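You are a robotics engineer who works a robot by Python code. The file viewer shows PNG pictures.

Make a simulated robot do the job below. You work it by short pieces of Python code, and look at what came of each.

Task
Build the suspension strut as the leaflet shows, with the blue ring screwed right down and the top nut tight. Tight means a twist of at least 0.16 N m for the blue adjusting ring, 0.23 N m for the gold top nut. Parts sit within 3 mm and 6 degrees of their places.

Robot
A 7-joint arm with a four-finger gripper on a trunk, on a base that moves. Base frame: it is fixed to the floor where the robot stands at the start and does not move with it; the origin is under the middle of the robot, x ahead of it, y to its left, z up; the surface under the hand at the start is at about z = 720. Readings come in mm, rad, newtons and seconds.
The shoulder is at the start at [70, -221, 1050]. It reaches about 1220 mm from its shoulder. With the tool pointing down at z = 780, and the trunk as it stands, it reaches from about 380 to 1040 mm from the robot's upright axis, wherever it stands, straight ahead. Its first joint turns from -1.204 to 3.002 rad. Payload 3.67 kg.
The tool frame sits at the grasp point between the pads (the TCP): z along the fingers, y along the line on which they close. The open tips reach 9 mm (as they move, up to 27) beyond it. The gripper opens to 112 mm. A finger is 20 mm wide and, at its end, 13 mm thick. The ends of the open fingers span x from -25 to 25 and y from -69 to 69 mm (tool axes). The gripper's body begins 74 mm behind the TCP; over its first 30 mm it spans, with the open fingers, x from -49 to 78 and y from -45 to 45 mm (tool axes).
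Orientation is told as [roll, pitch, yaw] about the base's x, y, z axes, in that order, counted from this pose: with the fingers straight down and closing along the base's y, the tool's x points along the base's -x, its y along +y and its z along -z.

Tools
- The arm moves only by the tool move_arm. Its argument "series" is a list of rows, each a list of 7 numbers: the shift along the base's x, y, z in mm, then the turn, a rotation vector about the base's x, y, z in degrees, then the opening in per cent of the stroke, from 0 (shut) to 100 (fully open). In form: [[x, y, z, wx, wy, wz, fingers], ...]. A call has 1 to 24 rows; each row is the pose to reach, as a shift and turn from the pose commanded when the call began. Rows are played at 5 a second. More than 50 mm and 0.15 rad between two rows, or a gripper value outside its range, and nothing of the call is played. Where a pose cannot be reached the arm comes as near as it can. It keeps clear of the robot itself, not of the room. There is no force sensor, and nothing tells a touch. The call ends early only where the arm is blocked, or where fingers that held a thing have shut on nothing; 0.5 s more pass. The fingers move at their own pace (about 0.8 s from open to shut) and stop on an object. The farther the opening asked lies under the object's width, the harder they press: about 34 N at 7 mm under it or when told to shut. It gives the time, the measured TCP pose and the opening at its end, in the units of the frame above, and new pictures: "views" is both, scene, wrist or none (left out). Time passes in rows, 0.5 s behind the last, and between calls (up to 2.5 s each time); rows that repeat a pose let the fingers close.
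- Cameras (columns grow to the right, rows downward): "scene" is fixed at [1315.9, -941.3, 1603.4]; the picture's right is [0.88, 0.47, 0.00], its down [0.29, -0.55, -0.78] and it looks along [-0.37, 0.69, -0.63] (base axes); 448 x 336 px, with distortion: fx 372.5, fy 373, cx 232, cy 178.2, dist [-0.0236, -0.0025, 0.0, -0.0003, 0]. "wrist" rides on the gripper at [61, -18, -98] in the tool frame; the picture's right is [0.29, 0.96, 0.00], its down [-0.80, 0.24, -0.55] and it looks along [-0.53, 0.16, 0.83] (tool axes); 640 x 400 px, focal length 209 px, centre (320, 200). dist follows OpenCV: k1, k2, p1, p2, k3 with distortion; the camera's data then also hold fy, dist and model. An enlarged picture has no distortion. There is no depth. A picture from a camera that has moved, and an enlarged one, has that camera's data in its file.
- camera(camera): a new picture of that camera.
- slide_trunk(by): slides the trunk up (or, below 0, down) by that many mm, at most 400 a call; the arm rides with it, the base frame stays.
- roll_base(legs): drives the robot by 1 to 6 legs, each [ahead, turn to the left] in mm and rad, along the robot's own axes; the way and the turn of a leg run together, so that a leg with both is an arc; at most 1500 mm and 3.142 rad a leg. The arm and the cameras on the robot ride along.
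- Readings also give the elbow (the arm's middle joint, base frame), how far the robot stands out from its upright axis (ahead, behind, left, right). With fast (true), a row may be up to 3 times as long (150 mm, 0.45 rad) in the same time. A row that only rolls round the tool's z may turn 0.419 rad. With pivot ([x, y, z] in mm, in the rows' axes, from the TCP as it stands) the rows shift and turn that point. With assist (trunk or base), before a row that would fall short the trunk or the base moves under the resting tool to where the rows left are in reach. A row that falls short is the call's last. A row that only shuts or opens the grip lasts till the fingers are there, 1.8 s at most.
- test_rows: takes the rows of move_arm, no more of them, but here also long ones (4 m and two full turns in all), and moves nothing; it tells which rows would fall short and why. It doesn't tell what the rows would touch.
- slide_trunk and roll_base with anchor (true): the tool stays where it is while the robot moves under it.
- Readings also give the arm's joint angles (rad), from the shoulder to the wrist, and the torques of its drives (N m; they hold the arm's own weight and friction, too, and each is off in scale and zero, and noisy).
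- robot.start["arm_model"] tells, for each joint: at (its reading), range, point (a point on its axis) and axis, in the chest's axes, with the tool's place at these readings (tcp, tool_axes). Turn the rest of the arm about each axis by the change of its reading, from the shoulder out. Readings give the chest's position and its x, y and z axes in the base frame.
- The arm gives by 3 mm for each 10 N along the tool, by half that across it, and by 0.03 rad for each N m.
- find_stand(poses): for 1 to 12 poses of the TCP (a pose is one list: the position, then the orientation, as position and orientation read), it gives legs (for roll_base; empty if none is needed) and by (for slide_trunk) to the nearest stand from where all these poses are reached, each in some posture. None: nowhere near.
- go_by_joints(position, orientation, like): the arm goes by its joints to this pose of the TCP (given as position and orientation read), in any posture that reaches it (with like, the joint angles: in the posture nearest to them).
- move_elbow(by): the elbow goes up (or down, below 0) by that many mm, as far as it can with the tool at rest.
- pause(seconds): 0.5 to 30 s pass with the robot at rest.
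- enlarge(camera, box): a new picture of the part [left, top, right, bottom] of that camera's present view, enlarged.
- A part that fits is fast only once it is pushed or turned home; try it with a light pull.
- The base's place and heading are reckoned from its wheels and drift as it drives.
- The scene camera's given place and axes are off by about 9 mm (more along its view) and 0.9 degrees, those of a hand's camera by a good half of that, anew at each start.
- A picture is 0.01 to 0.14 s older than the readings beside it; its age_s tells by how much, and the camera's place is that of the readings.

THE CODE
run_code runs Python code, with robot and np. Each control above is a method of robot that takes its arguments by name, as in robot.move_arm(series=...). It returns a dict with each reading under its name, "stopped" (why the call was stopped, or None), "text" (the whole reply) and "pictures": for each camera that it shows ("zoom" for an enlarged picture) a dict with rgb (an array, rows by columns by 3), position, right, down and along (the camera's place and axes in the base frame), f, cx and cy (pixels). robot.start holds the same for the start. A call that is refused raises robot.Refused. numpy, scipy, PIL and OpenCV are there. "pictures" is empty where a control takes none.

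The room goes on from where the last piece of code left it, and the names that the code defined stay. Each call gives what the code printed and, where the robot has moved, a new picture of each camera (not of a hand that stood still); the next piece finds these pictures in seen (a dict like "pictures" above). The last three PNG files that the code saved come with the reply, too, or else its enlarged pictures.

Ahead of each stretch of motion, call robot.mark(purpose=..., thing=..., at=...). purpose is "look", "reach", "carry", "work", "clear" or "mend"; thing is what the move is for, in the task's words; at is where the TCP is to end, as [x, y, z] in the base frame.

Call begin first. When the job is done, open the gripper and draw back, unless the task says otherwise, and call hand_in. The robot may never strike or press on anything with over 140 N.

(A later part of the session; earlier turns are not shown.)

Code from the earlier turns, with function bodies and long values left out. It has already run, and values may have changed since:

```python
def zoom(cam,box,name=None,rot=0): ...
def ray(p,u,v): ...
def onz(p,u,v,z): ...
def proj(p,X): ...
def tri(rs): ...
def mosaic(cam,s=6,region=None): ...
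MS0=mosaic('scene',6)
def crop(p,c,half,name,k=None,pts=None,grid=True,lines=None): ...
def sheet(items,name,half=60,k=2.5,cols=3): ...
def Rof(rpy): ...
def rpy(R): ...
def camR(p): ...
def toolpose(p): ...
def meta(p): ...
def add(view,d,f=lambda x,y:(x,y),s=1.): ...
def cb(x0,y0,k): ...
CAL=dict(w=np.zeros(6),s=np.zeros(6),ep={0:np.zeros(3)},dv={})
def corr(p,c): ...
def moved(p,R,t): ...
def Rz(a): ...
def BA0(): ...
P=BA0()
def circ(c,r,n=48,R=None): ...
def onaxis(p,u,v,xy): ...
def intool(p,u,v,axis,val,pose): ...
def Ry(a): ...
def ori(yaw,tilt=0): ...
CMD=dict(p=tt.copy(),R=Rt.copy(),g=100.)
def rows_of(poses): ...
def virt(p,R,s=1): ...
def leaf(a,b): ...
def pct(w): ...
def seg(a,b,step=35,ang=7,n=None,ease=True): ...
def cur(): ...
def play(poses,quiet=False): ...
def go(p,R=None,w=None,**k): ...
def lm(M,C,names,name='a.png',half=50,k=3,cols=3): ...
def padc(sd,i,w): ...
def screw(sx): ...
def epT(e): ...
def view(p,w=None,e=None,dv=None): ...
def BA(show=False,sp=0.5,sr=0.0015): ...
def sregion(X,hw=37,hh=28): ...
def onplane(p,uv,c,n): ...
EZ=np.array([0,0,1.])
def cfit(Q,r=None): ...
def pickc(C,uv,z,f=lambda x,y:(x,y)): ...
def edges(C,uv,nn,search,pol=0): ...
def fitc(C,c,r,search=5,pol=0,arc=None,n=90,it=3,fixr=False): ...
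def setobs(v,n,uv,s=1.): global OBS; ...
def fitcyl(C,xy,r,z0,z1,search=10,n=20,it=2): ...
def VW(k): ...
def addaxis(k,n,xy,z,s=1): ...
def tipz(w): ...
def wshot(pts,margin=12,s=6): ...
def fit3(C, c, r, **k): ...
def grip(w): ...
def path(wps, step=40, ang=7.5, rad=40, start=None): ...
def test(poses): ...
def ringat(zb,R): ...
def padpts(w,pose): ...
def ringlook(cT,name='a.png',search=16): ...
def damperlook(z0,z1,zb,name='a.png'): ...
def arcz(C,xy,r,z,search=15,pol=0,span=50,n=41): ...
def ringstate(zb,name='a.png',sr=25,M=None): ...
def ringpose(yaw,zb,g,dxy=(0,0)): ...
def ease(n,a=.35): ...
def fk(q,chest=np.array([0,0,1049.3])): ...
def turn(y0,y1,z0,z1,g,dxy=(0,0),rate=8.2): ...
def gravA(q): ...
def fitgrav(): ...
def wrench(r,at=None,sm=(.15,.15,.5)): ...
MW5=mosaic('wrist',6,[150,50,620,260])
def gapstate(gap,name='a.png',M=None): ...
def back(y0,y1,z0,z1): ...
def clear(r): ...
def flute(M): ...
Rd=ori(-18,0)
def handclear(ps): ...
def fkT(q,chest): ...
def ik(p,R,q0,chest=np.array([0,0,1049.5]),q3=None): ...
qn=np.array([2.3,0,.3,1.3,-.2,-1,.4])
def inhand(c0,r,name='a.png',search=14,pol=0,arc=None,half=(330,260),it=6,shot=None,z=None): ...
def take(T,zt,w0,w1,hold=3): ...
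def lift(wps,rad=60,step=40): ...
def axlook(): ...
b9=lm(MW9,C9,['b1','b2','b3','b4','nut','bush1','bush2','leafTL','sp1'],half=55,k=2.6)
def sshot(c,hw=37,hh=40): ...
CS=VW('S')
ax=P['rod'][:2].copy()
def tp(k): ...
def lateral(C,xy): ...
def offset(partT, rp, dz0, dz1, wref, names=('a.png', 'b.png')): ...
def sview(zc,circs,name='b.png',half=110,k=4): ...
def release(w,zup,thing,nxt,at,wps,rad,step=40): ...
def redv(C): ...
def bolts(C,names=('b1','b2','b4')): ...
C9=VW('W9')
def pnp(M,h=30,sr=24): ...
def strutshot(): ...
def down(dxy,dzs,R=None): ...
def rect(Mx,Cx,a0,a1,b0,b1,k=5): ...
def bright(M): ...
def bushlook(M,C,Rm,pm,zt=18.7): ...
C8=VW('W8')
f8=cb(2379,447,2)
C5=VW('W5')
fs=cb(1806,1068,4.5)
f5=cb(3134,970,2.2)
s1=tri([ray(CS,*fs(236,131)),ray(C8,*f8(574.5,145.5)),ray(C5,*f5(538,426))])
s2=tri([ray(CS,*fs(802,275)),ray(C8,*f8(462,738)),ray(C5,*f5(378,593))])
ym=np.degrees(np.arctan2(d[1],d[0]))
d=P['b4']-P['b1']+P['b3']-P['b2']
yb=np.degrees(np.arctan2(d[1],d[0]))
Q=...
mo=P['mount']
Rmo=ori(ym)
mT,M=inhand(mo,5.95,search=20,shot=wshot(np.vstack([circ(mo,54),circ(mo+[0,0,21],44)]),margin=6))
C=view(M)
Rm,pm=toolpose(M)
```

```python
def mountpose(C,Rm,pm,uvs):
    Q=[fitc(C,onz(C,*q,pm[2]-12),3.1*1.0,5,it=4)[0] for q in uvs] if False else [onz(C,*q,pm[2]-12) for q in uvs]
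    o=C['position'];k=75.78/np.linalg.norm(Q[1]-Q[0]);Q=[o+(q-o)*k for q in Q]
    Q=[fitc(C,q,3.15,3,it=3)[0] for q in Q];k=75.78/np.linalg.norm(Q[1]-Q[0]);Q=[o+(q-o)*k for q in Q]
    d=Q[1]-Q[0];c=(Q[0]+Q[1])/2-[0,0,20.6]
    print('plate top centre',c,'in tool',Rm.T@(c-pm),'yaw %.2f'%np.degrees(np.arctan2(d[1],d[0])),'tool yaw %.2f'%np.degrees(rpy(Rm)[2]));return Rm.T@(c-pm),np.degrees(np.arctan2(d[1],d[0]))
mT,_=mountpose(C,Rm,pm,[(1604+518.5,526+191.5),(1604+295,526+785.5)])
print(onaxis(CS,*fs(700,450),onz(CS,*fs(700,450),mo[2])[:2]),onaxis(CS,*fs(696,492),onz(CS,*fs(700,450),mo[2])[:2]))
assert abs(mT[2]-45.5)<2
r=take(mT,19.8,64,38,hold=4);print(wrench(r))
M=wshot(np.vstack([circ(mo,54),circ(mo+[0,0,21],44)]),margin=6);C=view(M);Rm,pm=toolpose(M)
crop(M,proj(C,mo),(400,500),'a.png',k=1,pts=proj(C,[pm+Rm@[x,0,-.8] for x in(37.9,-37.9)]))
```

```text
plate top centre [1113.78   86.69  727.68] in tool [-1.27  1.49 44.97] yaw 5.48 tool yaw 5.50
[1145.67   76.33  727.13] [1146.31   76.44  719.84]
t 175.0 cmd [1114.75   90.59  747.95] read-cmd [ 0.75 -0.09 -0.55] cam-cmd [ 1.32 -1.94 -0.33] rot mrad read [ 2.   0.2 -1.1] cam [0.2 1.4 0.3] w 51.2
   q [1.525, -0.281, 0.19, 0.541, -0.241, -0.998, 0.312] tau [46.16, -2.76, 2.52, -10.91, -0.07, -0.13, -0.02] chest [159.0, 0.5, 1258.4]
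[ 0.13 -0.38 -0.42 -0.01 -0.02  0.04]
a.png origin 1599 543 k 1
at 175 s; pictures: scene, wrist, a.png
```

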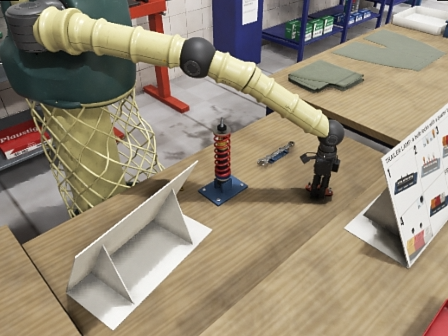

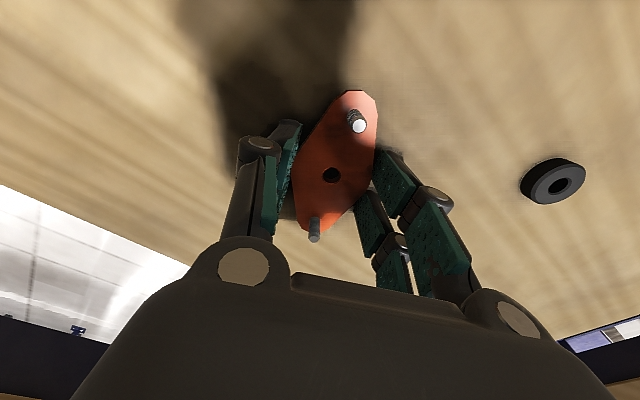

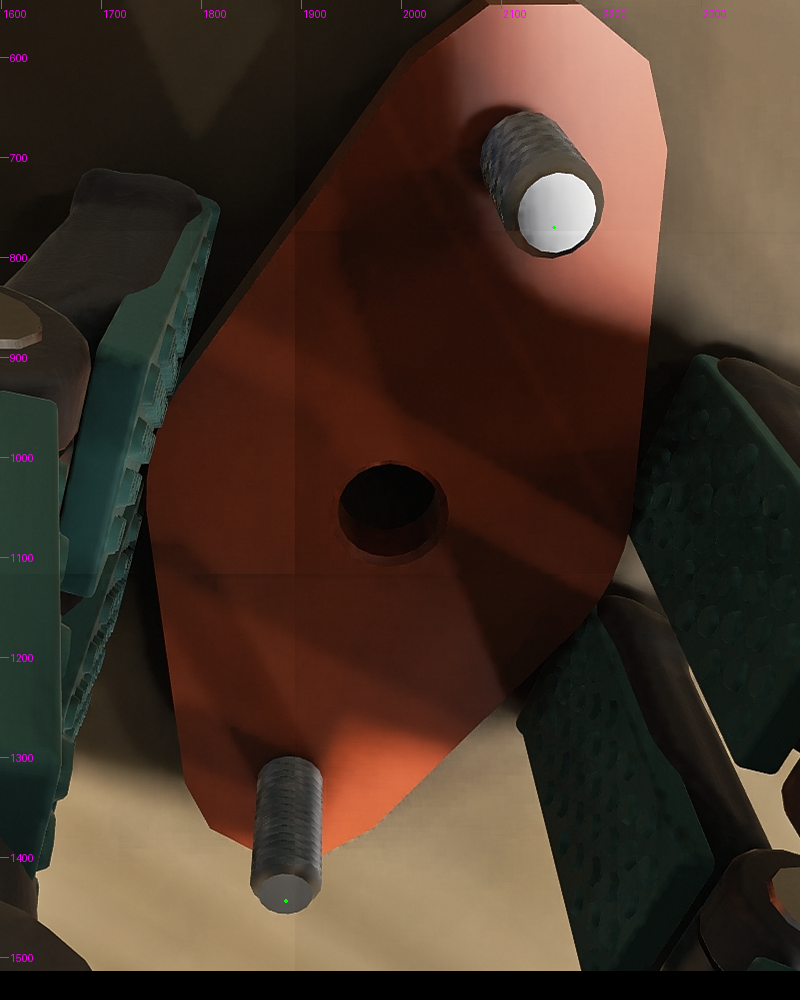

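```python
STUD=[(1599+557,543+213),(1599+286,543+894)]
mT,_=mountpose(C,Rm,pm,STUD)
Rb=ori(yb)
robot.mark(purpose='carry',thing='orange top mount',at=[*ax.tolist(),1016.])
pt=np.r_[ax,1027+7.2]-Rb@mT+[.3,.7,0]
ps=lift([(CMD['p']+[0,0,110],None,None),([890,-25,1085],Rb,None),(pt+[0,0,22],None,None),(pt,None,None)],rad=[50,70,11])
print(min(h[1] for h in handclear(ps)),min(np.hypot(max(0,np.linalg.norm(p[:2]-ax)-56),max(0,p[2]-27-1020)) for p,R,g in ps))
if test(ps): r=play(ps+[ps[-1]]);print(clear(r))
M=mosaic('wrist',6,[100,0,560,260]);C,Rm,pm=pnp(M)
mT,ymh=mountpose(C,Rm,pm,STUD);b=pm+Rm@(mT+[0,0,7.2]);print('bottom - rod',b-P['rod'])
crop(M,proj(C,b),(330,330),'a.png',pts=proj(C,np.vstack([circ(P['rod'],4.1,24),circ([*ax,977.3],28.9),circ(pm+Rm@mT,6.1,24)])))
Sx=sshot(b,37,28);ud=Rz(np.radians(ymh))[:,0]
crop(Sx,proj(Sx,b),110,'b.png',k=4,pts=proj(Sx,np.vstack([circ(pm+Rm@mT,6.1,24)]+[circ(pm+Rm@mT+s*37.9*ud+[0,0,20.6],3.15,12) for s in(1,-1)])))
```

```text
plate top centre [1115.02   88.26  727.91] in tool [ 1.06 -0.3  19.72] yaw 5.34 tool yaw 5.46
155 6.915663043074801
t 179.5 cmd [ 802.42  -68.03 1053.92] read-cmd [-1.42  1.53  1.08] cam-cmd [-0.52 -0.6   0.34] rot mrad read [2.5 4.5 1.1] cam [0.9 5.8 1. ] w 51.2
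   q [2.478, 0.136, 0.426, 2.023, -0.628, -0.635, -0.463] tau [32.45, -0.13, 5.34, -6.79, -0.29, -0.1, -0.07] chest [159.0, 0.3, 1258.3]
arm axis to rod 256, to leaflet 349
pnp n 4 res 0.04 tool-cmd [-1.81  0.58 -0.51] rot [2.51 6.68 0.33]
plate top centre [ 800.57  -68.62 1033.72] in tool [ 1.14 -0.46 19.68] yaw 72.30 tool yaw 72.38
bottom - rod [-1.56  1.22  6.5 ]
a.png origin 1654 694 k 1.3636363636363635
b.png origin 1218 584 k 4
at 179 s; pictures: scene, wrist, a.png, b.png
```

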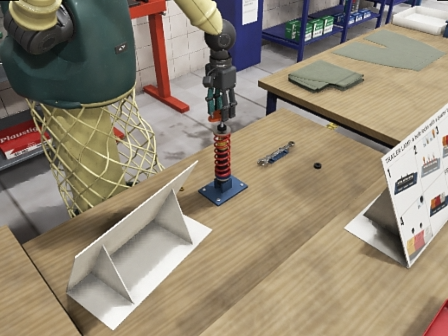

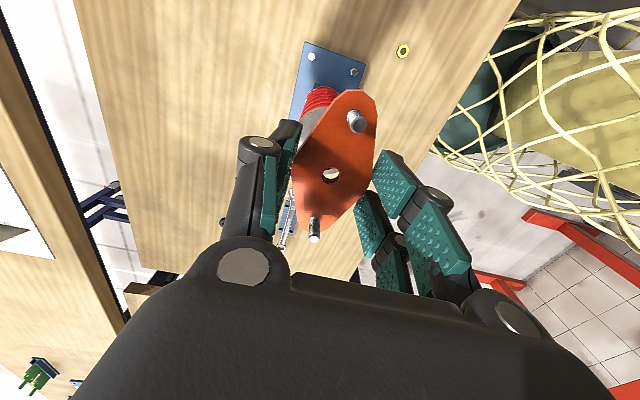

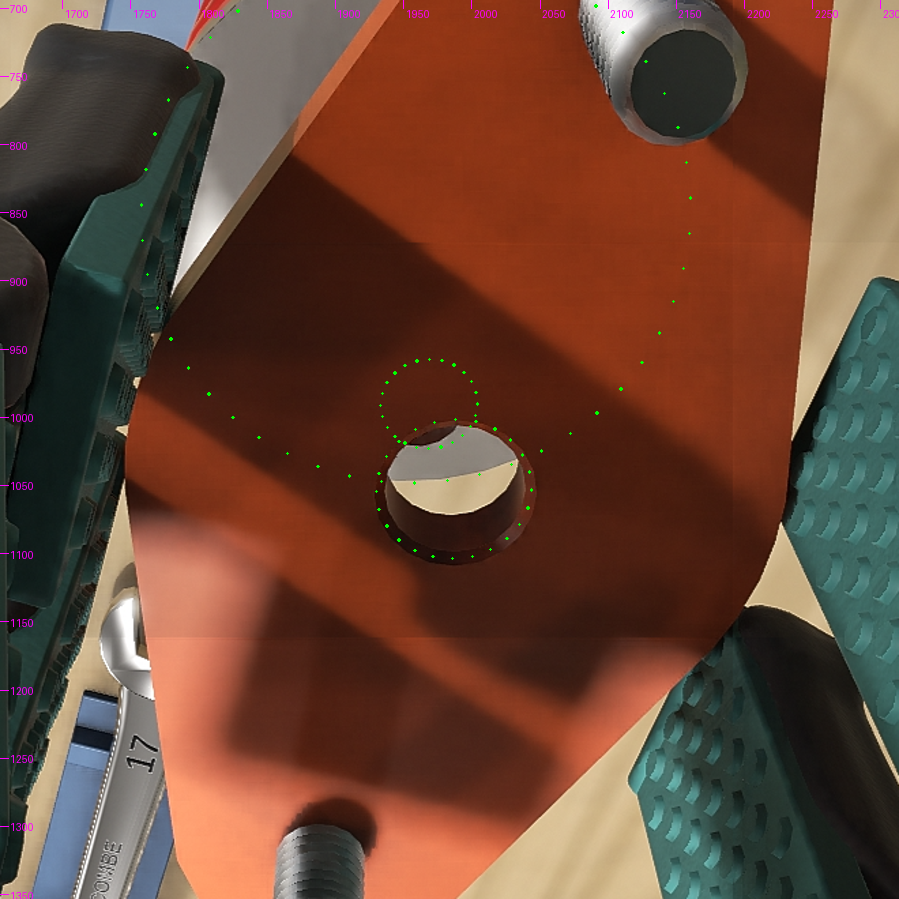

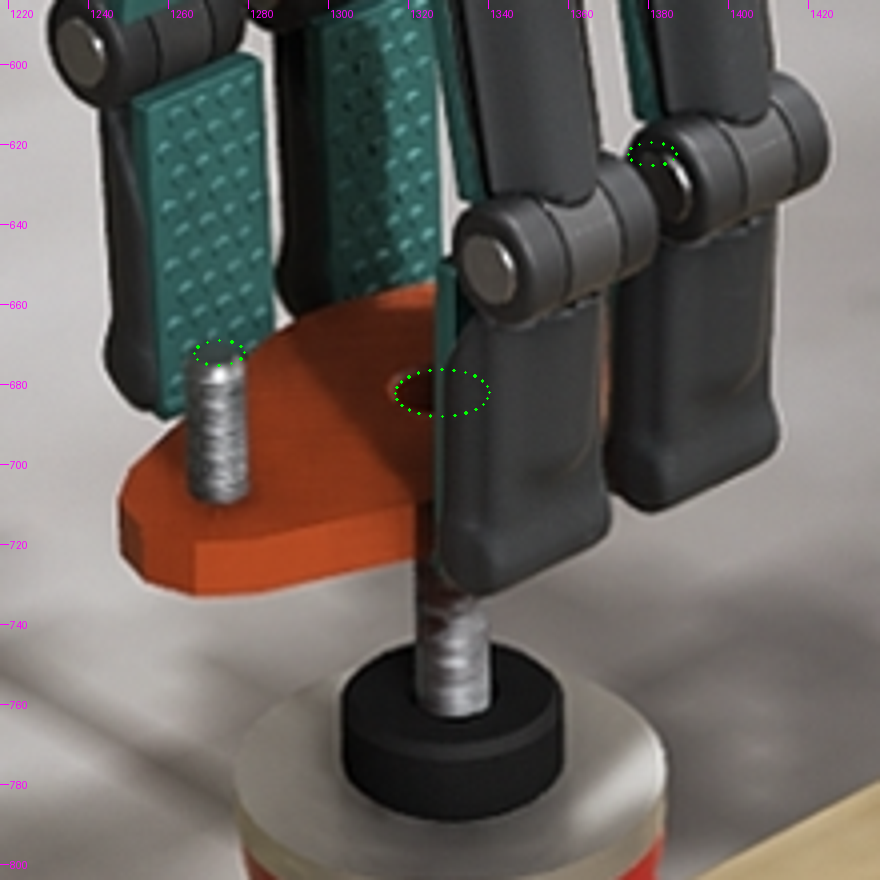

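```python
r=down([1.75,-1.45],[.8,2,4,6,8,10.5,13.5,16])
M=wshot(np.vstack([circ(CMD['p']-[0,0,20],54),circ(CMD['p'],44)]),margin=6);C=view(M);Rm,pm=toolpose(M);mountpose(C,Rm,pm,STUD)
crop(M,proj(C,CMD['p']-[0,0,20]),(300,240),'a.png')
```

```text
t 181.4 cmd [ 804.17  -69.48 1037.92] read-cmd [ 0.13 -1.22  0.88] cam-cmd [ 0.21 -1.48  0.18] rot mrad read [2.5 4.5 1.1] cam [1.6 7.  0.9] w 51.2
   q [2.454, 0.127, 0.412, 2.018, -0.637, -0.611, -0.461] tau [32.56, 0.12, 5.56, -7.07, -0.47, 0.05, -0.11] chest [159.1, 0.5, 1258.3]
wrench [-1.56  0.46 -1.04  0.02  0.01 -0.07]
plate top centre [ 804.34  -72.11 1018.36] in tool [ 1.1  -0.44 19.73] yaw 72.33 tool yaw 72.42
a.png origin 1687 833 k 1.5
at 181 s; pictures: scene, wrist, a.png
```

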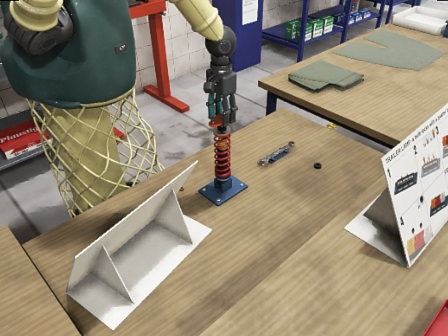

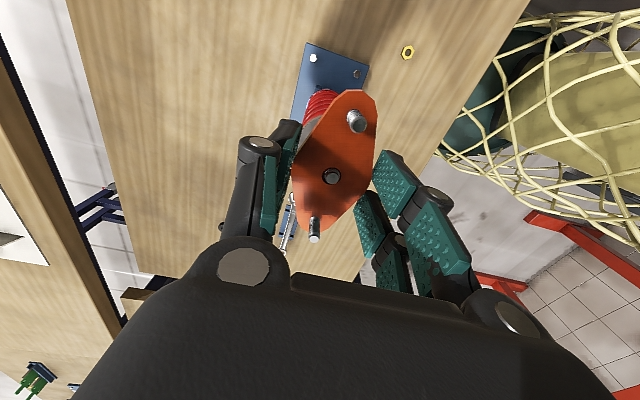

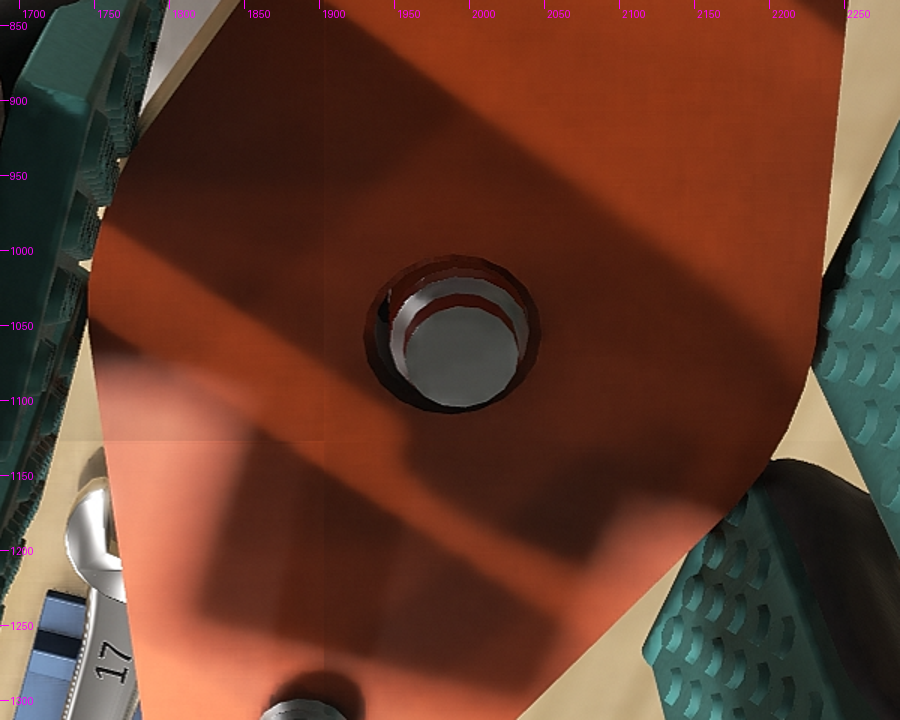

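```python
r=down([-.6,.3],[3,8,13,17,19.8,21.3])
M=wshot(np.vstack([circ(CMD['p']-[0,0,20],54),circ(CMD['p'],44)]),margin=6);C=view(M);Rm,pm=toolpose(M);t_,y_=mountpose(C,Rm,pm,STUD)
Sx=sview(1000,[(997.3,6.1)],'c.png')
assert abs(y_-yb)<1.5 and abs(pm[2]-t_[2]-997.3)<2.2
bu=P['bush1'];Rb1=ori(yb)
r=release(68,1080,'orange top mount','second black rubber bush',bu+[0,0,18],[(bu+[-60,-70,300],Rb1,50),(bu+[0,0,130],Rb1,50),(bu+[0,1,42],Rb1,50)],[28,110,45])
M=wshot(circ(bu,25));uT,_=inhand(bu,13.48,search=18,shot=bright(M),arc=[(-100,100)])
Sx=sview(1000,[(997.3,6.1)],'b.png')
```

```text
t 182.9 cmd [ 803.57  -69.18 1016.62] read-cmd [-0.47  0.08  1.58] cam-cmd [-1.18 -1.39  1.24] rot mrad read [0.6 1.9 0.1] cam [-0.6  3.2  0.4] w 51.2
   q [2.424, 0.112, 0.401, 2.019, -0.66, -0.574, -0.438] tau [31.06, -0.21, 6.22, -5.16, -0.04, -0.19, -0.1] chest [158.8, 0.1, 1258.9]
wrench [ 0.92 -0.93  0.71  0.02 -0.06 -0.04]
plate top centre [802.34 -71.7  998.08] in tool [ 1.07 -0.35 19.78] yaw 72.28 tool yaw 72.38
c.png origin 1221 630 k 4
min hand clearance to leaflet 149
t 188.2 cmd [1062.72  226.84  773.29] read-cmd [-0.42 -0.34 -0.19] cam-cmd [0.1  0.53 0.09] rot mrad read [ 0.6  5.1 -1. ] cam [-0.2  4.2 -0. ] w 51.8
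   q [1.524, -0.363, 0.475, 0.538, -0.567, -1.061, -0.616] tau [43.99, -2.83, 3.61, -9.36, -0.16, -0.08, -0.18] chest [159.1, 0.6, 1258.5]
arm axis to rod 181, to leaflet 340
on plane [1063.47  226.75  731.29] r 14.29 (61, 0.71) tool [ 0.33 -0.97 42.09] | by size [1063.78  223.26  739.38] tool [ 3.57 -2.3  34.  ]
a.png origin 1643 715 k 1.3636363636363635
b.png origin 1221 630 k 4
at 188 s; pictures: scene, wrist, c.png, a.png, b.png
```

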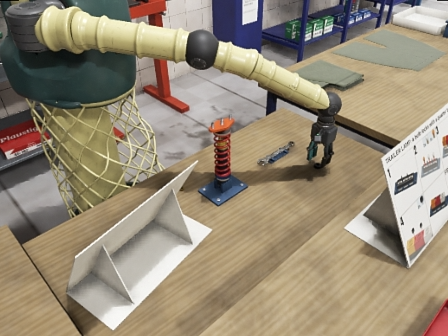

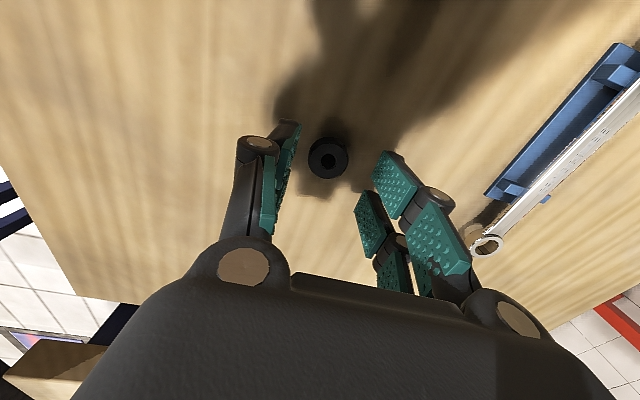

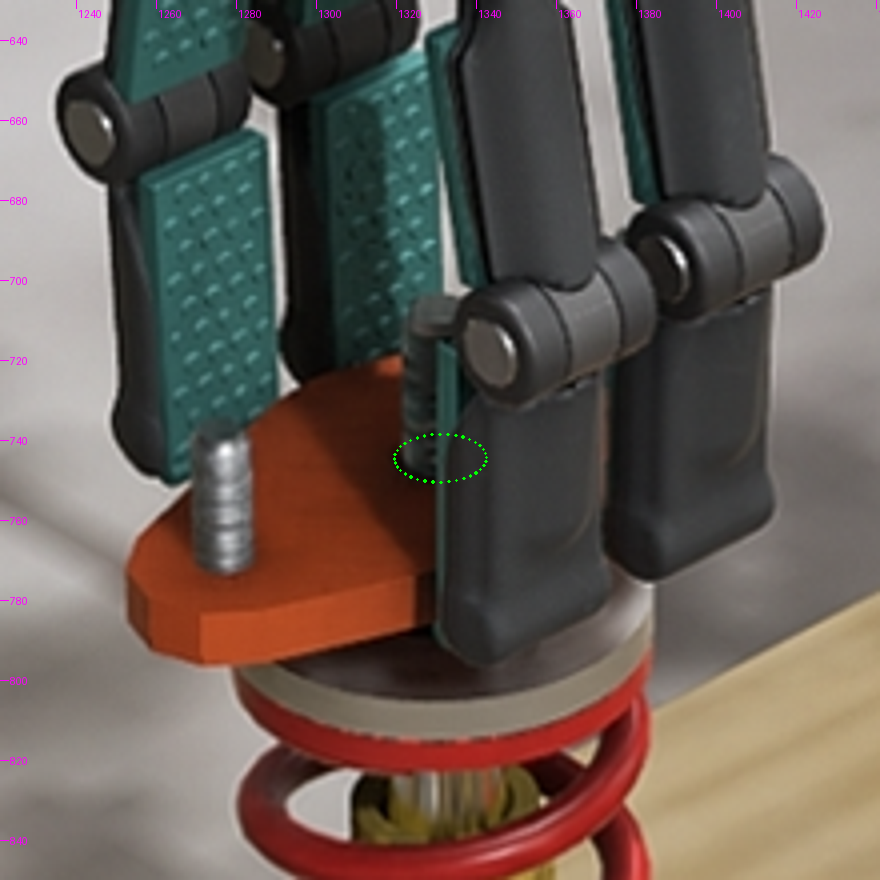

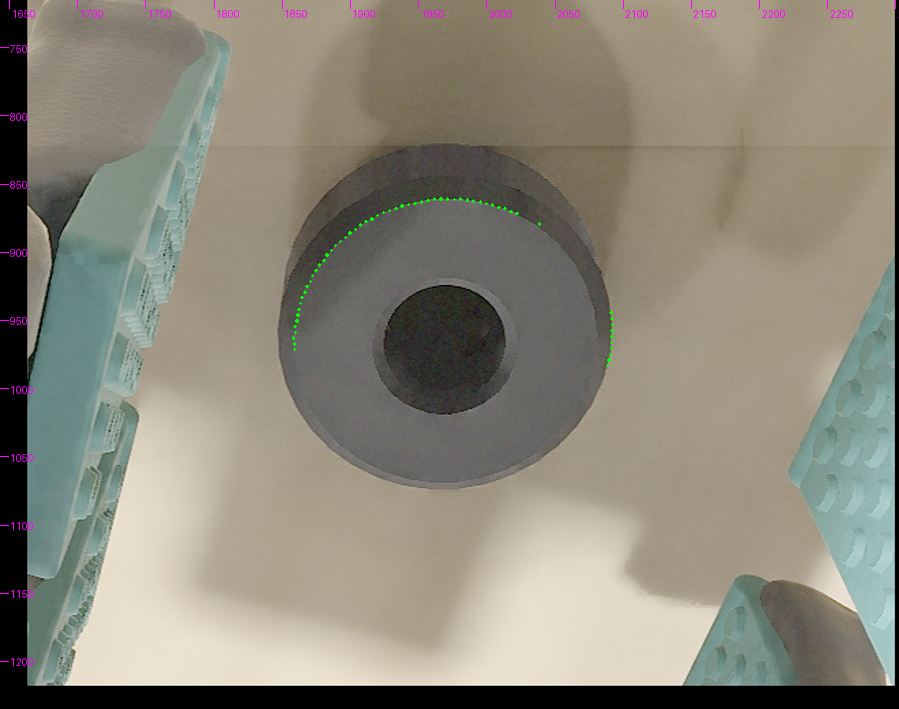

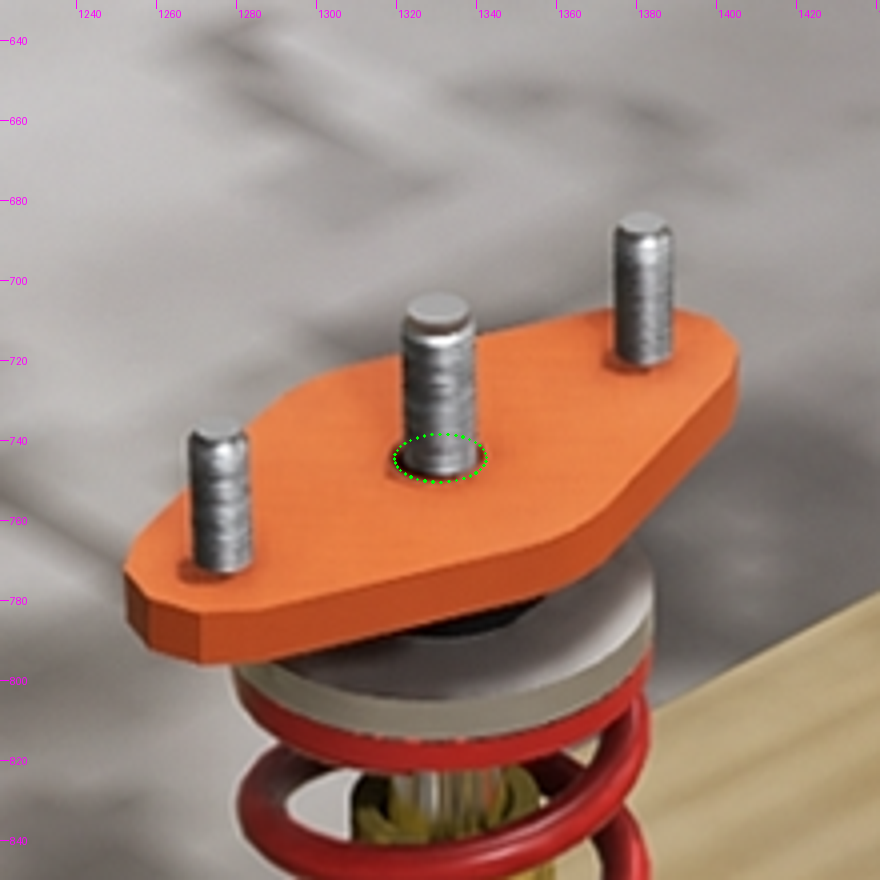

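```python
def studyaw(uvs,z=1018.1):
    a,b=[onz(CS,*q,z) for q in uvs];d=b-a;print('mount yaw %.2f'%np.degrees(np.arctan2(d[1],d[0])),'len %.1f'%np.linalg.norm(d),'centre-axis',(a+b)[:2]/2-ax)
f=cb(1221,630,4);studyaw([f(218.5,427),f(642.5,222.5)])
uT,_=inhand(bu+[1.2,1,-1.5],14.97,search=6,shot=bright(M),arc=[(80,280)],name=None);uT=uT-[0,0,1.5]
assert abs(uT[2]-42)<2.5
r=take(uT,18.2,44,17,hold=4);print(wrench(r))
assert 25<r['grip_width']<31
robot.mark(purpose='carry',thing='second black rubber bush',at=[*ax.tolist(),1028.])
pt=np.r_[ax,1027+30.5]+[1.3,0,0]
ps=lift([(CMD['p']+[0,0,110],None,None),([880,15,1085],None,None),(pt+[0,0,22],None,None),(pt,None,None)],rad=[50,70,11])
print(min(np.hypot(max(0,np.linalg.norm(p[:2]-ax)-85),max(0,p[2]-31-1020)) for p,R,g in ps))
if test(ps): r=play(ps+[ps[-1]]);print(clear(r))
M=mosaic('wrist',6,[180,0,500,260]);C,Rm,pm=pnp(M)
Cb=dict(C,rgb=bright(M)['rgb']);c,r_=fitc(Cb,pm+Rm@[0,-.4,18.4+1.5],14.97,5,arc=[(110,280)],fixr=True);c=c+[0,0,1.5];print('bush top in tool',Rm.T@(c-pm),fitc.q)
b=c+Rm@[0,0,12];print('bottom - rod',b-P['rod'])
crop(Cb,proj(C,c),(300,240),'a.png',pts=np.vstack([fitc.e,proj(C,circ(P['rod'],4.1,24)),proj(C,circ(c,13.5))]))
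Sx=sshot(b,37,28);crop(Sx,proj(Sx,b),70,'b.png',k=6,pts=proj(Sx,np.vstack([circ(c,13.5,36),circ(c-[0,0,10.5],15,36)])))
```

```text
mount yaw 72.41 len 75.8 centre-axis [-0.17 -0.68]
on plane [1063.94  226.07  729.79] r 15.04 (90, 0.23) tool [ 0.84 -1.64 43.59] | by size [1063.97  225.77  730.49] tool [ 1.11 -1.75 42.89]
t 190.4 cmd [1064.05  225.25  750.1 ] read-cmd [ 0.65  1.05 -1.7 ] cam-cmd [ 0.9  -2.06 -0.94] rot mrad read [ 1.5  7.9 -1. ] cam [1.1 6.9 1.7] w 27.7
   q [1.459, -0.375, 0.461, 0.454, -0.571, -1.08, -0.642] tau [44.76, -5.05, 3.89, -8.09, -0.06, -0.2, -0.15] chest [159.1, 0.6, 1258.5]
[ 1.17 -0.36 -0.72  0.    0.03 -0.1 ]
6.5
t 195.0 cmd [ 803.39  -69.82 1057.5 ] read-cmd [ 0.91 -0.68  0.4 ] cam-cmd [ 0.34 -1.62  0.94] rot mrad read [-0.   3.2 -3. ] cam [ 0.7  3.5 -0.6] w 27.7
   q [2.48, 0.148, 0.429, 2.021, -0.639, -0.646, -0.457] tau [30.72, -0.91, 7.41, -6.71, -0.13, -0.1, 0.0] chest [158.9, 0.1, 1259.9]
arm axis to rod 261, to leaflet 351
pnp n 6 res 0.09 tool-cmd [-1.81 -0.88  0.46] rot [ 2.79  3.69 -0.66]
bush top in tool [-0.65  0.08 18.4 ] (74, 0.73)
bottom - rod [-0.5  -0.15  7.54]
a.png origin 1686 835 k 1.5
b.png origin 1259 624 k 6
at 195 s; pictures: scene, wrist, a.png, b.png
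```

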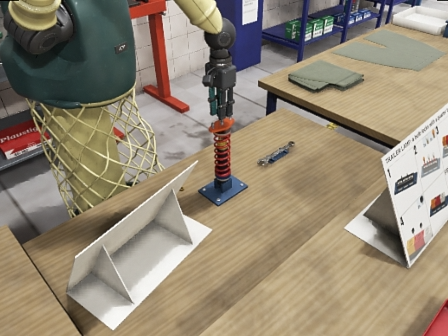

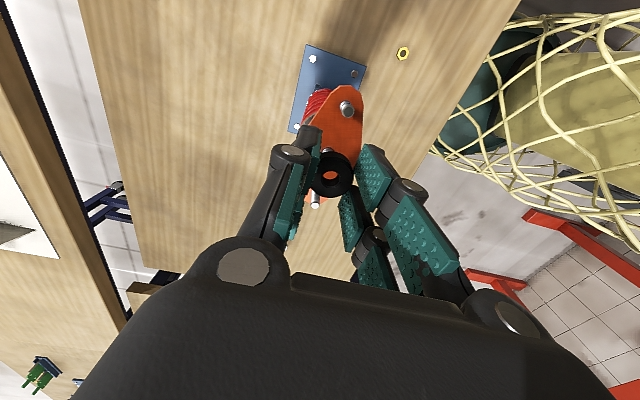

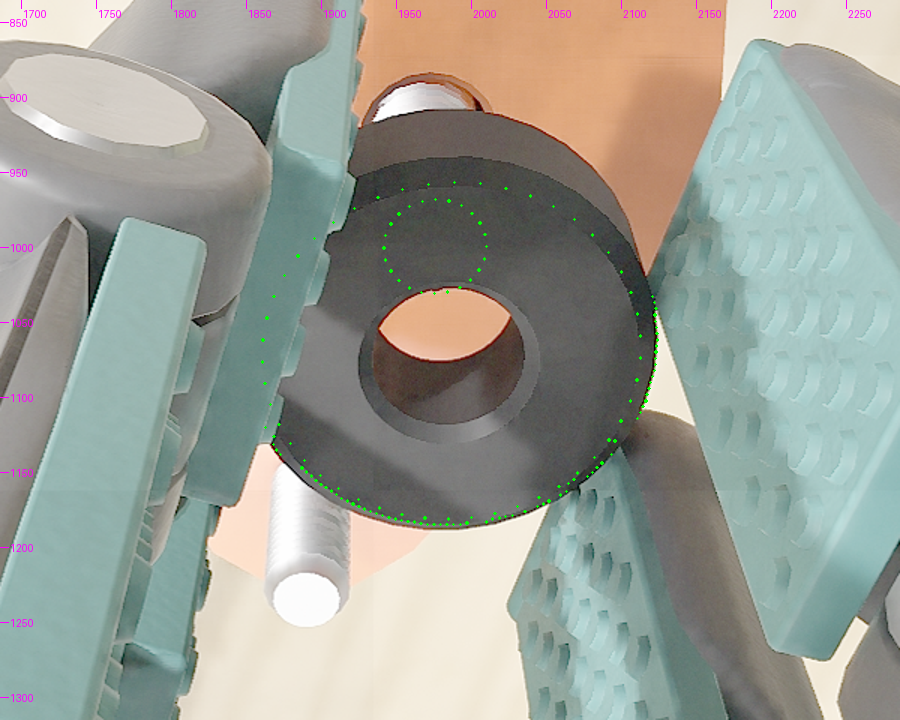

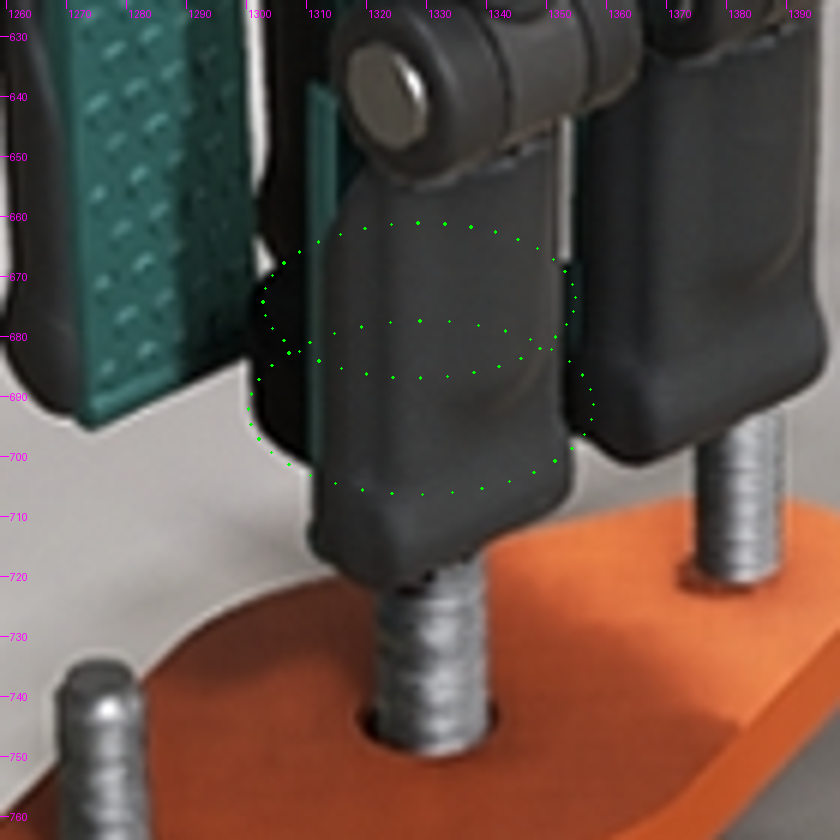

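```python
r=down([.3,.1],[1.5,4,6.5,8.5,10.5,13,16,20,24.5,28,30.2,31.3])
M=wshot(np.vstack([circ(CMD['p']-[0,0,30],54),circ(CMD['p'],44)]),margin=6);C=view(M);crop(bright(M),proj(C,CMD['p']-[0,0,20]),(400,450),'a.png',k=1)
Sx=sview(1005,[(999,15),(1009.5,13.5)],'b.png')
```

```text
t 197.4 cmd [ 803.69  -69.72 1026.2 ] read-cmd [ 0.81 -1.38  2.3 ] cam-cmd [ 1.56 -1.9   1.02] rot mrad read [ 2.2  3.5 -2.9] cam [1.9 4.8 0.2] w 27.7
   q [2.436, 0.124, 0.408, 2.018, -0.654, -0.595, -0.447] tau [29.8, -0.78, 5.3, -6.32, -0.19, -0.21, -0.1] chest [158.5, 0.1, 1259.9]
wrench [-0.86  0.01  2.61  0.06 -0.13 -0.02]
a.png origin 1600 623 k 1
b.png origin 1220 621 k 4
at 197 s; pictures: scene, wrist, a.png, b.png
```

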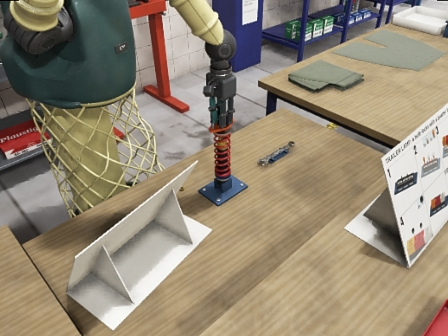

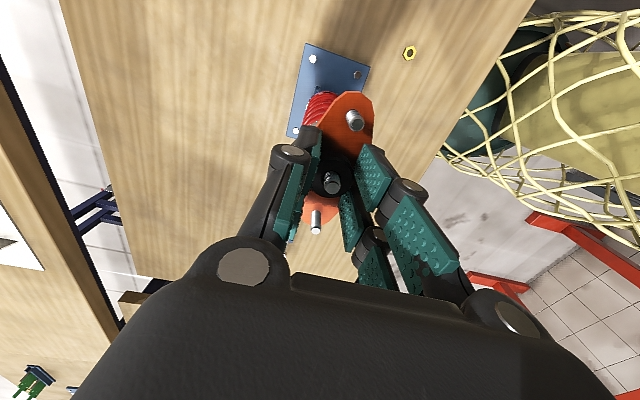

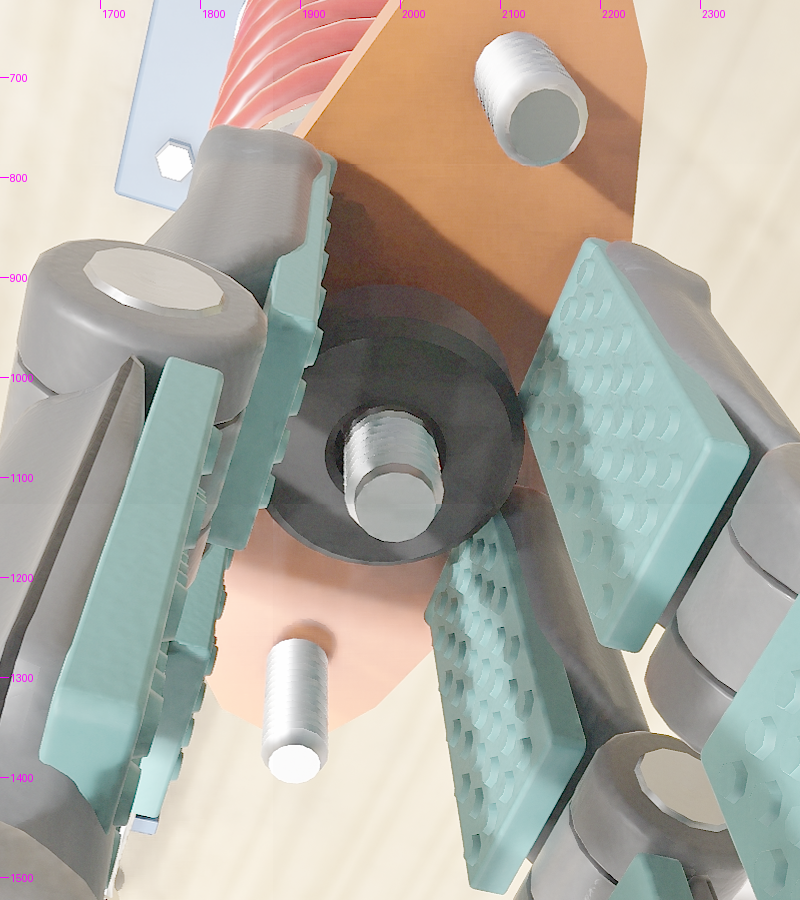

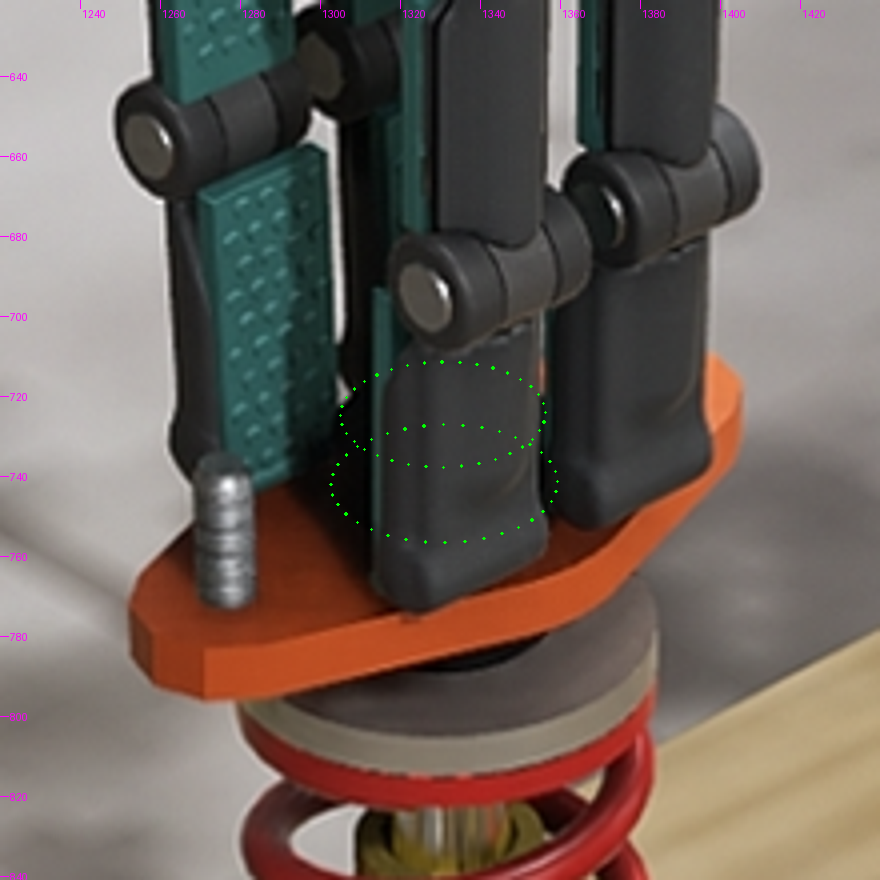

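```python
nu=P['nut'];Rn=ori(102.8)
r=release(42,1078,'second black rubber bush','gold top nut',nu+[0,0,20],[([nu[0]+5,nu[1]+3,1070],ori(82),34),(nu+[0,0,150],Rn,34),(nu+[0,0,42],Rn,34)],[24,60,45])
print(r['elbow'])
M=wshot(circ(nu,25));C=view(M);Rm,pm=toolpose(M)
crop(M,proj(C,nu),(160,130),'a.png',k=3,pts=proj(C,circ(nu,9.8,6,Rz(np.radians(12.8)))))
Sx=sview(1005,[(1009.5,13.5)],'b.png')
```

```text
min hand clearance to leaflet 42
t 201.3 cmd [ 668.04 -141.88  770.11] read-cmd [-0.74 -1.42  0.69] cam-cmd [ 0.   -3.09 -1.05] rot mrad read [-1.2  0.8 -1.2] cam [-3.4  1.4  0.9] w 34.4
   q [2.073, -0.323, -0.021, 2.199, -0.871, 0.222, -0.658] tau [30.88, 1.37, -2.53, 1.23, -0.26, -0.03, -0.09] chest [158.5, 0.1, 1260.1]
arm axis to rod 146, to leaflet 180
[676.4, -54.7, 1465.2]
a.png origin 1806 874 k 3
b.png origin 1220 621 k 4
at 201 s; pictures: scene, wrist, a.png, b.png
```

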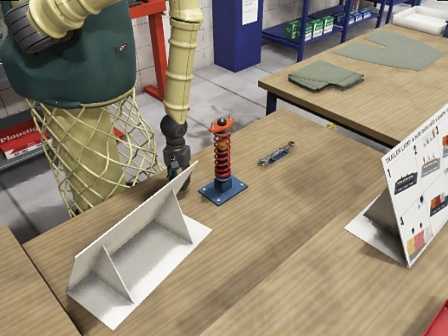

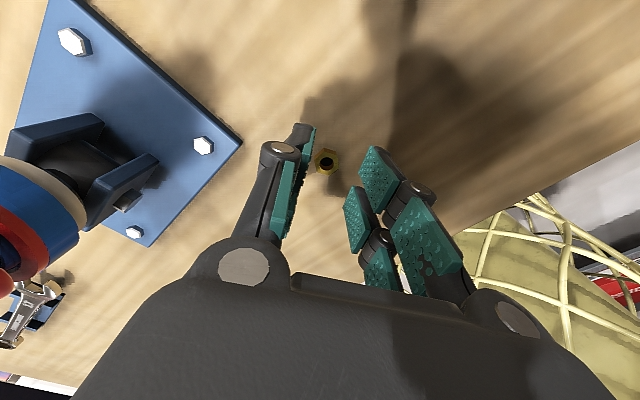

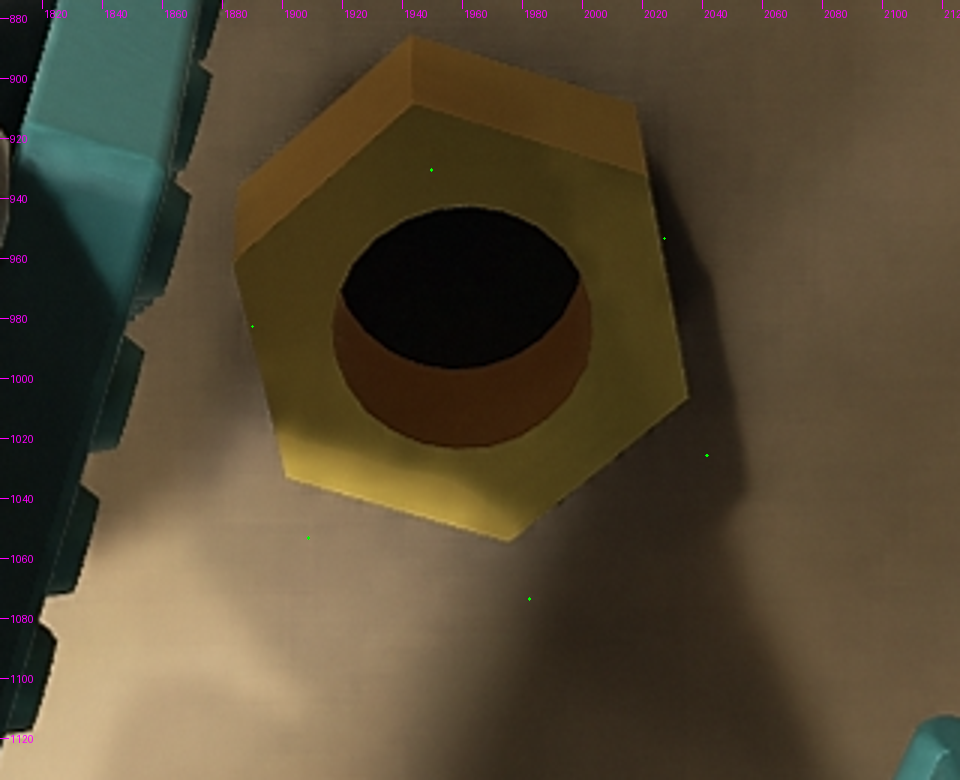

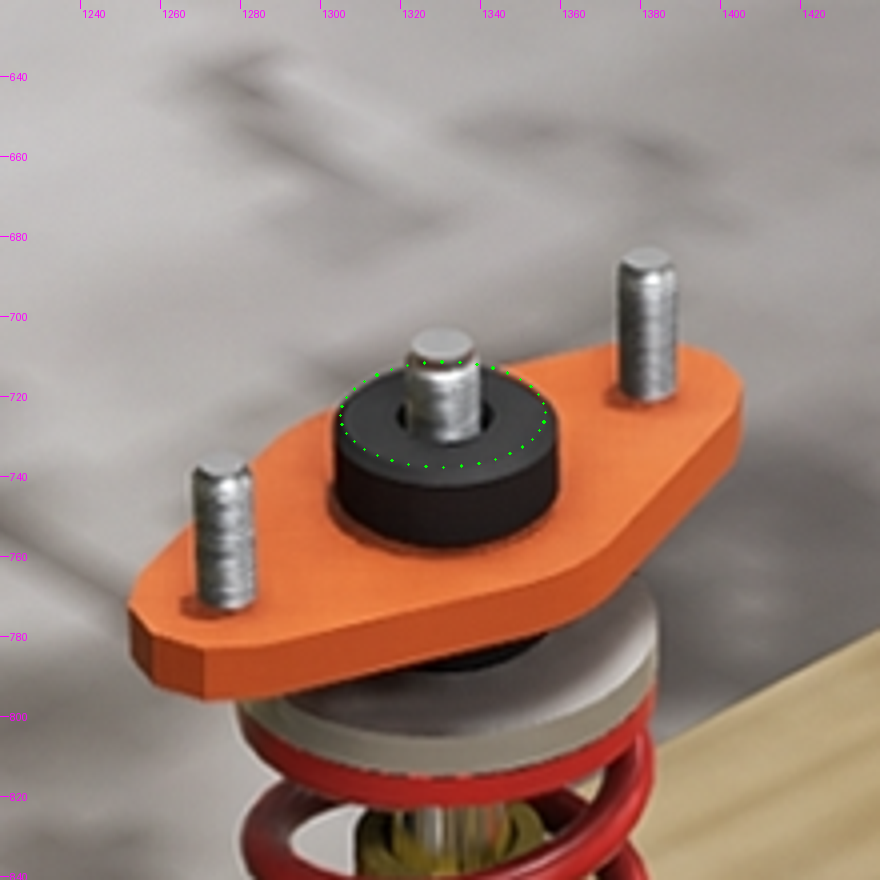

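```python
f=cb(1806,874,3)
def hexfit(C,Rm,pm,uv,z):
    Q=onplane(C,np.array(uv),[0,0,z],EZ);c,r_=cfit(Q);a=np.arctan2(*(Q-c)[:,1::-1].T);ang=np.degrees(np.angle(np.exp(6j*a).mean()))/6
    c2=C['position']+(c-C['position'])*9.815/r_
    print('plane',Rm.T@(c-pm),'R %.2f'%r_,'size',Rm.T@(c2-pm),c2,'corner angle %.1f'%ang);return Rm.T@(c2-pm),ang
nT,ang=hexfit(C,Rm,pm,[f(*q) for q in[(413,104),(648,176),(688,399),(510,541),(286,476),(234,264)]],nu[2])
c=pm+Rm@nT;k=onz(C,*f(413,104),c[2]);print('height',c[2]-onaxis(C,*f(413,36),k[:2])[2],fitc(C,c,5.3,3),tipz(13.3),tipz(26))
assert abs(nT[2]-41)<2.5 and abs(ang-12.8)<3
r=take(nT,19.6,28,0,hold=4);print(wrench(r))
M=wshot(circ(nu,25));C=view(M);Rm,pm=toolpose(M)
crop(bright(M),proj(C,pm+Rm@[0,0,19.6]),(200,170),'a.png',k=2.5,pts=proj(C,circ(pm+Rm@[0,-.3,19.6],9.8,6,Rz(np.radians(12.8)))))
```

```text
plane [-0.77 -2.33 40.94] R 9.76 size [-1.12 -2.19 41.8 ] [ 669.87 -143.53  727.24] corner angle 12.2
height 7.8620220515911114 (array([ 669.89, -143.49,  727.24]), np.float64(5.304118909697412)) 25.380144731947063 26.120477216605913
t 203.6 cmd [ 669.93 -140.3   747.9 ] read-cmd [ 0.07 -2.3   1.  ] cam-cmd [-0.08 -2.1   0.7 ] rot mrad read [-1.6  2.7 -1.2] cam [-4.4  4.9  1.9] w 13.4
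   q [2.028, -0.311, -0.016, 2.168, -0.773, 0.213, -0.757] tau [31.85, 0.86, -1.22, 0.46, -0.27, -0.16, -0.19] chest [159.3, 0.1, 1258.6]
[-1.45 -0.08  3.98  0.13 -0.05 -0.15]
a.png origin 1787 894 k 2.5
at 204 s; pictures: scene, wrist, a.png
```

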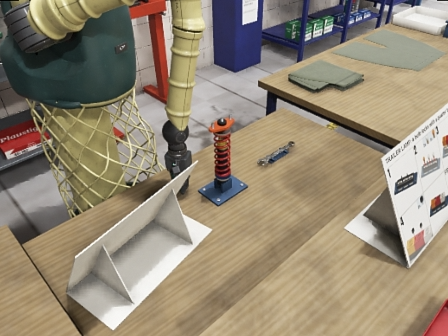

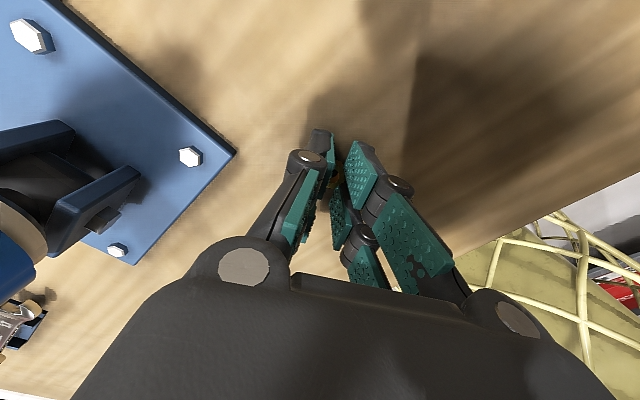

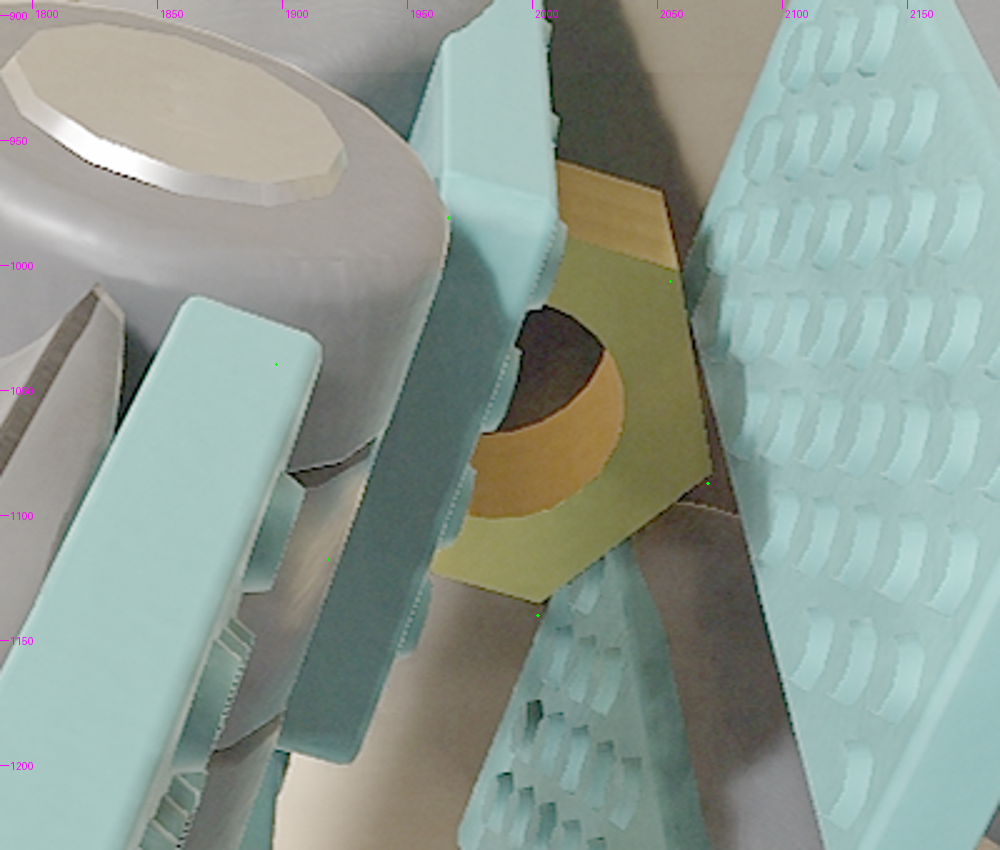

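```python
nutT=np.array([0,-.25,20.5]);YS=yb+105
robot.mark(purpose='carry',thing='gold top nut',at=[*ax.tolist(),1044.])
pt=np.r_[ax,1025.5+28.4]+[.8,.8,0]
ps=lift([(CMD['p']+[0,0,100],ori(118),None),([700,-125,1085],ori(165),None),(pt+[0,0,22],ori(YS),None),(pt,None,None)],rad=[40,55,11],ang=8.3)
print(min(h[1] for h in handclear(ps)),[h[0] for h in handclear(ps)],len(ps))
if test(ps): r=play(ps+[ps[-1]]);print(clear(r),r.get("joints allow a turn about the tool's z of"))
M=mosaic('wrist',6,[100,0,560,260]);C,Rm,pm=pnp(M)
b=pm+Rm@(nutT+[0,0,7.9]);print('bottom - rod',b-P['rod'])
ub=Rz(np.radians(yb))[:,0];STW=[np.r_[ax+[-.17,-.6],1018.1]+s*37.9*ub for s in(-1,1)]
crop(M,proj(C,b),(450,330),'a.png',k=1.1,pts=proj(C,np.vstack([circ(P['rod'],4.1,24),circ(pm+Rm@nutT,5.3,24)]+[circ(s,3.15,16) for s in STW])))
Sx=sshot(b+[0,0,50],37,45);g=CAL['g']
crop(Sx,proj(Sx,b+[0,0,50]),(110,170),'b.png',k=3.2,pts=proj(Sx,np.vstack([circ(b,9.8,6,Rm@Rz(np.pi/6))]+[pm+Rm@(screw(s)(g)*[1,-1,1]) for s in(1,-1)]+[circ(s,3.15,10) for s in STW])))
```

```text
Traceback (most recent call last):
  File "code86", line 5, in <module>
    ps=lift([(CMD['p']+[0,0,100],ori(118),None),([700,-125,1085],ori(165),None),(pt+[0,0,22],ori(YS),None),(pt,None,None)],rad=[40,55,11],ang=8.3)
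TypeError: lift() got an unexpected keyword argument 'ang'
at 204 s; pictures: none, as the robot has not moved
```

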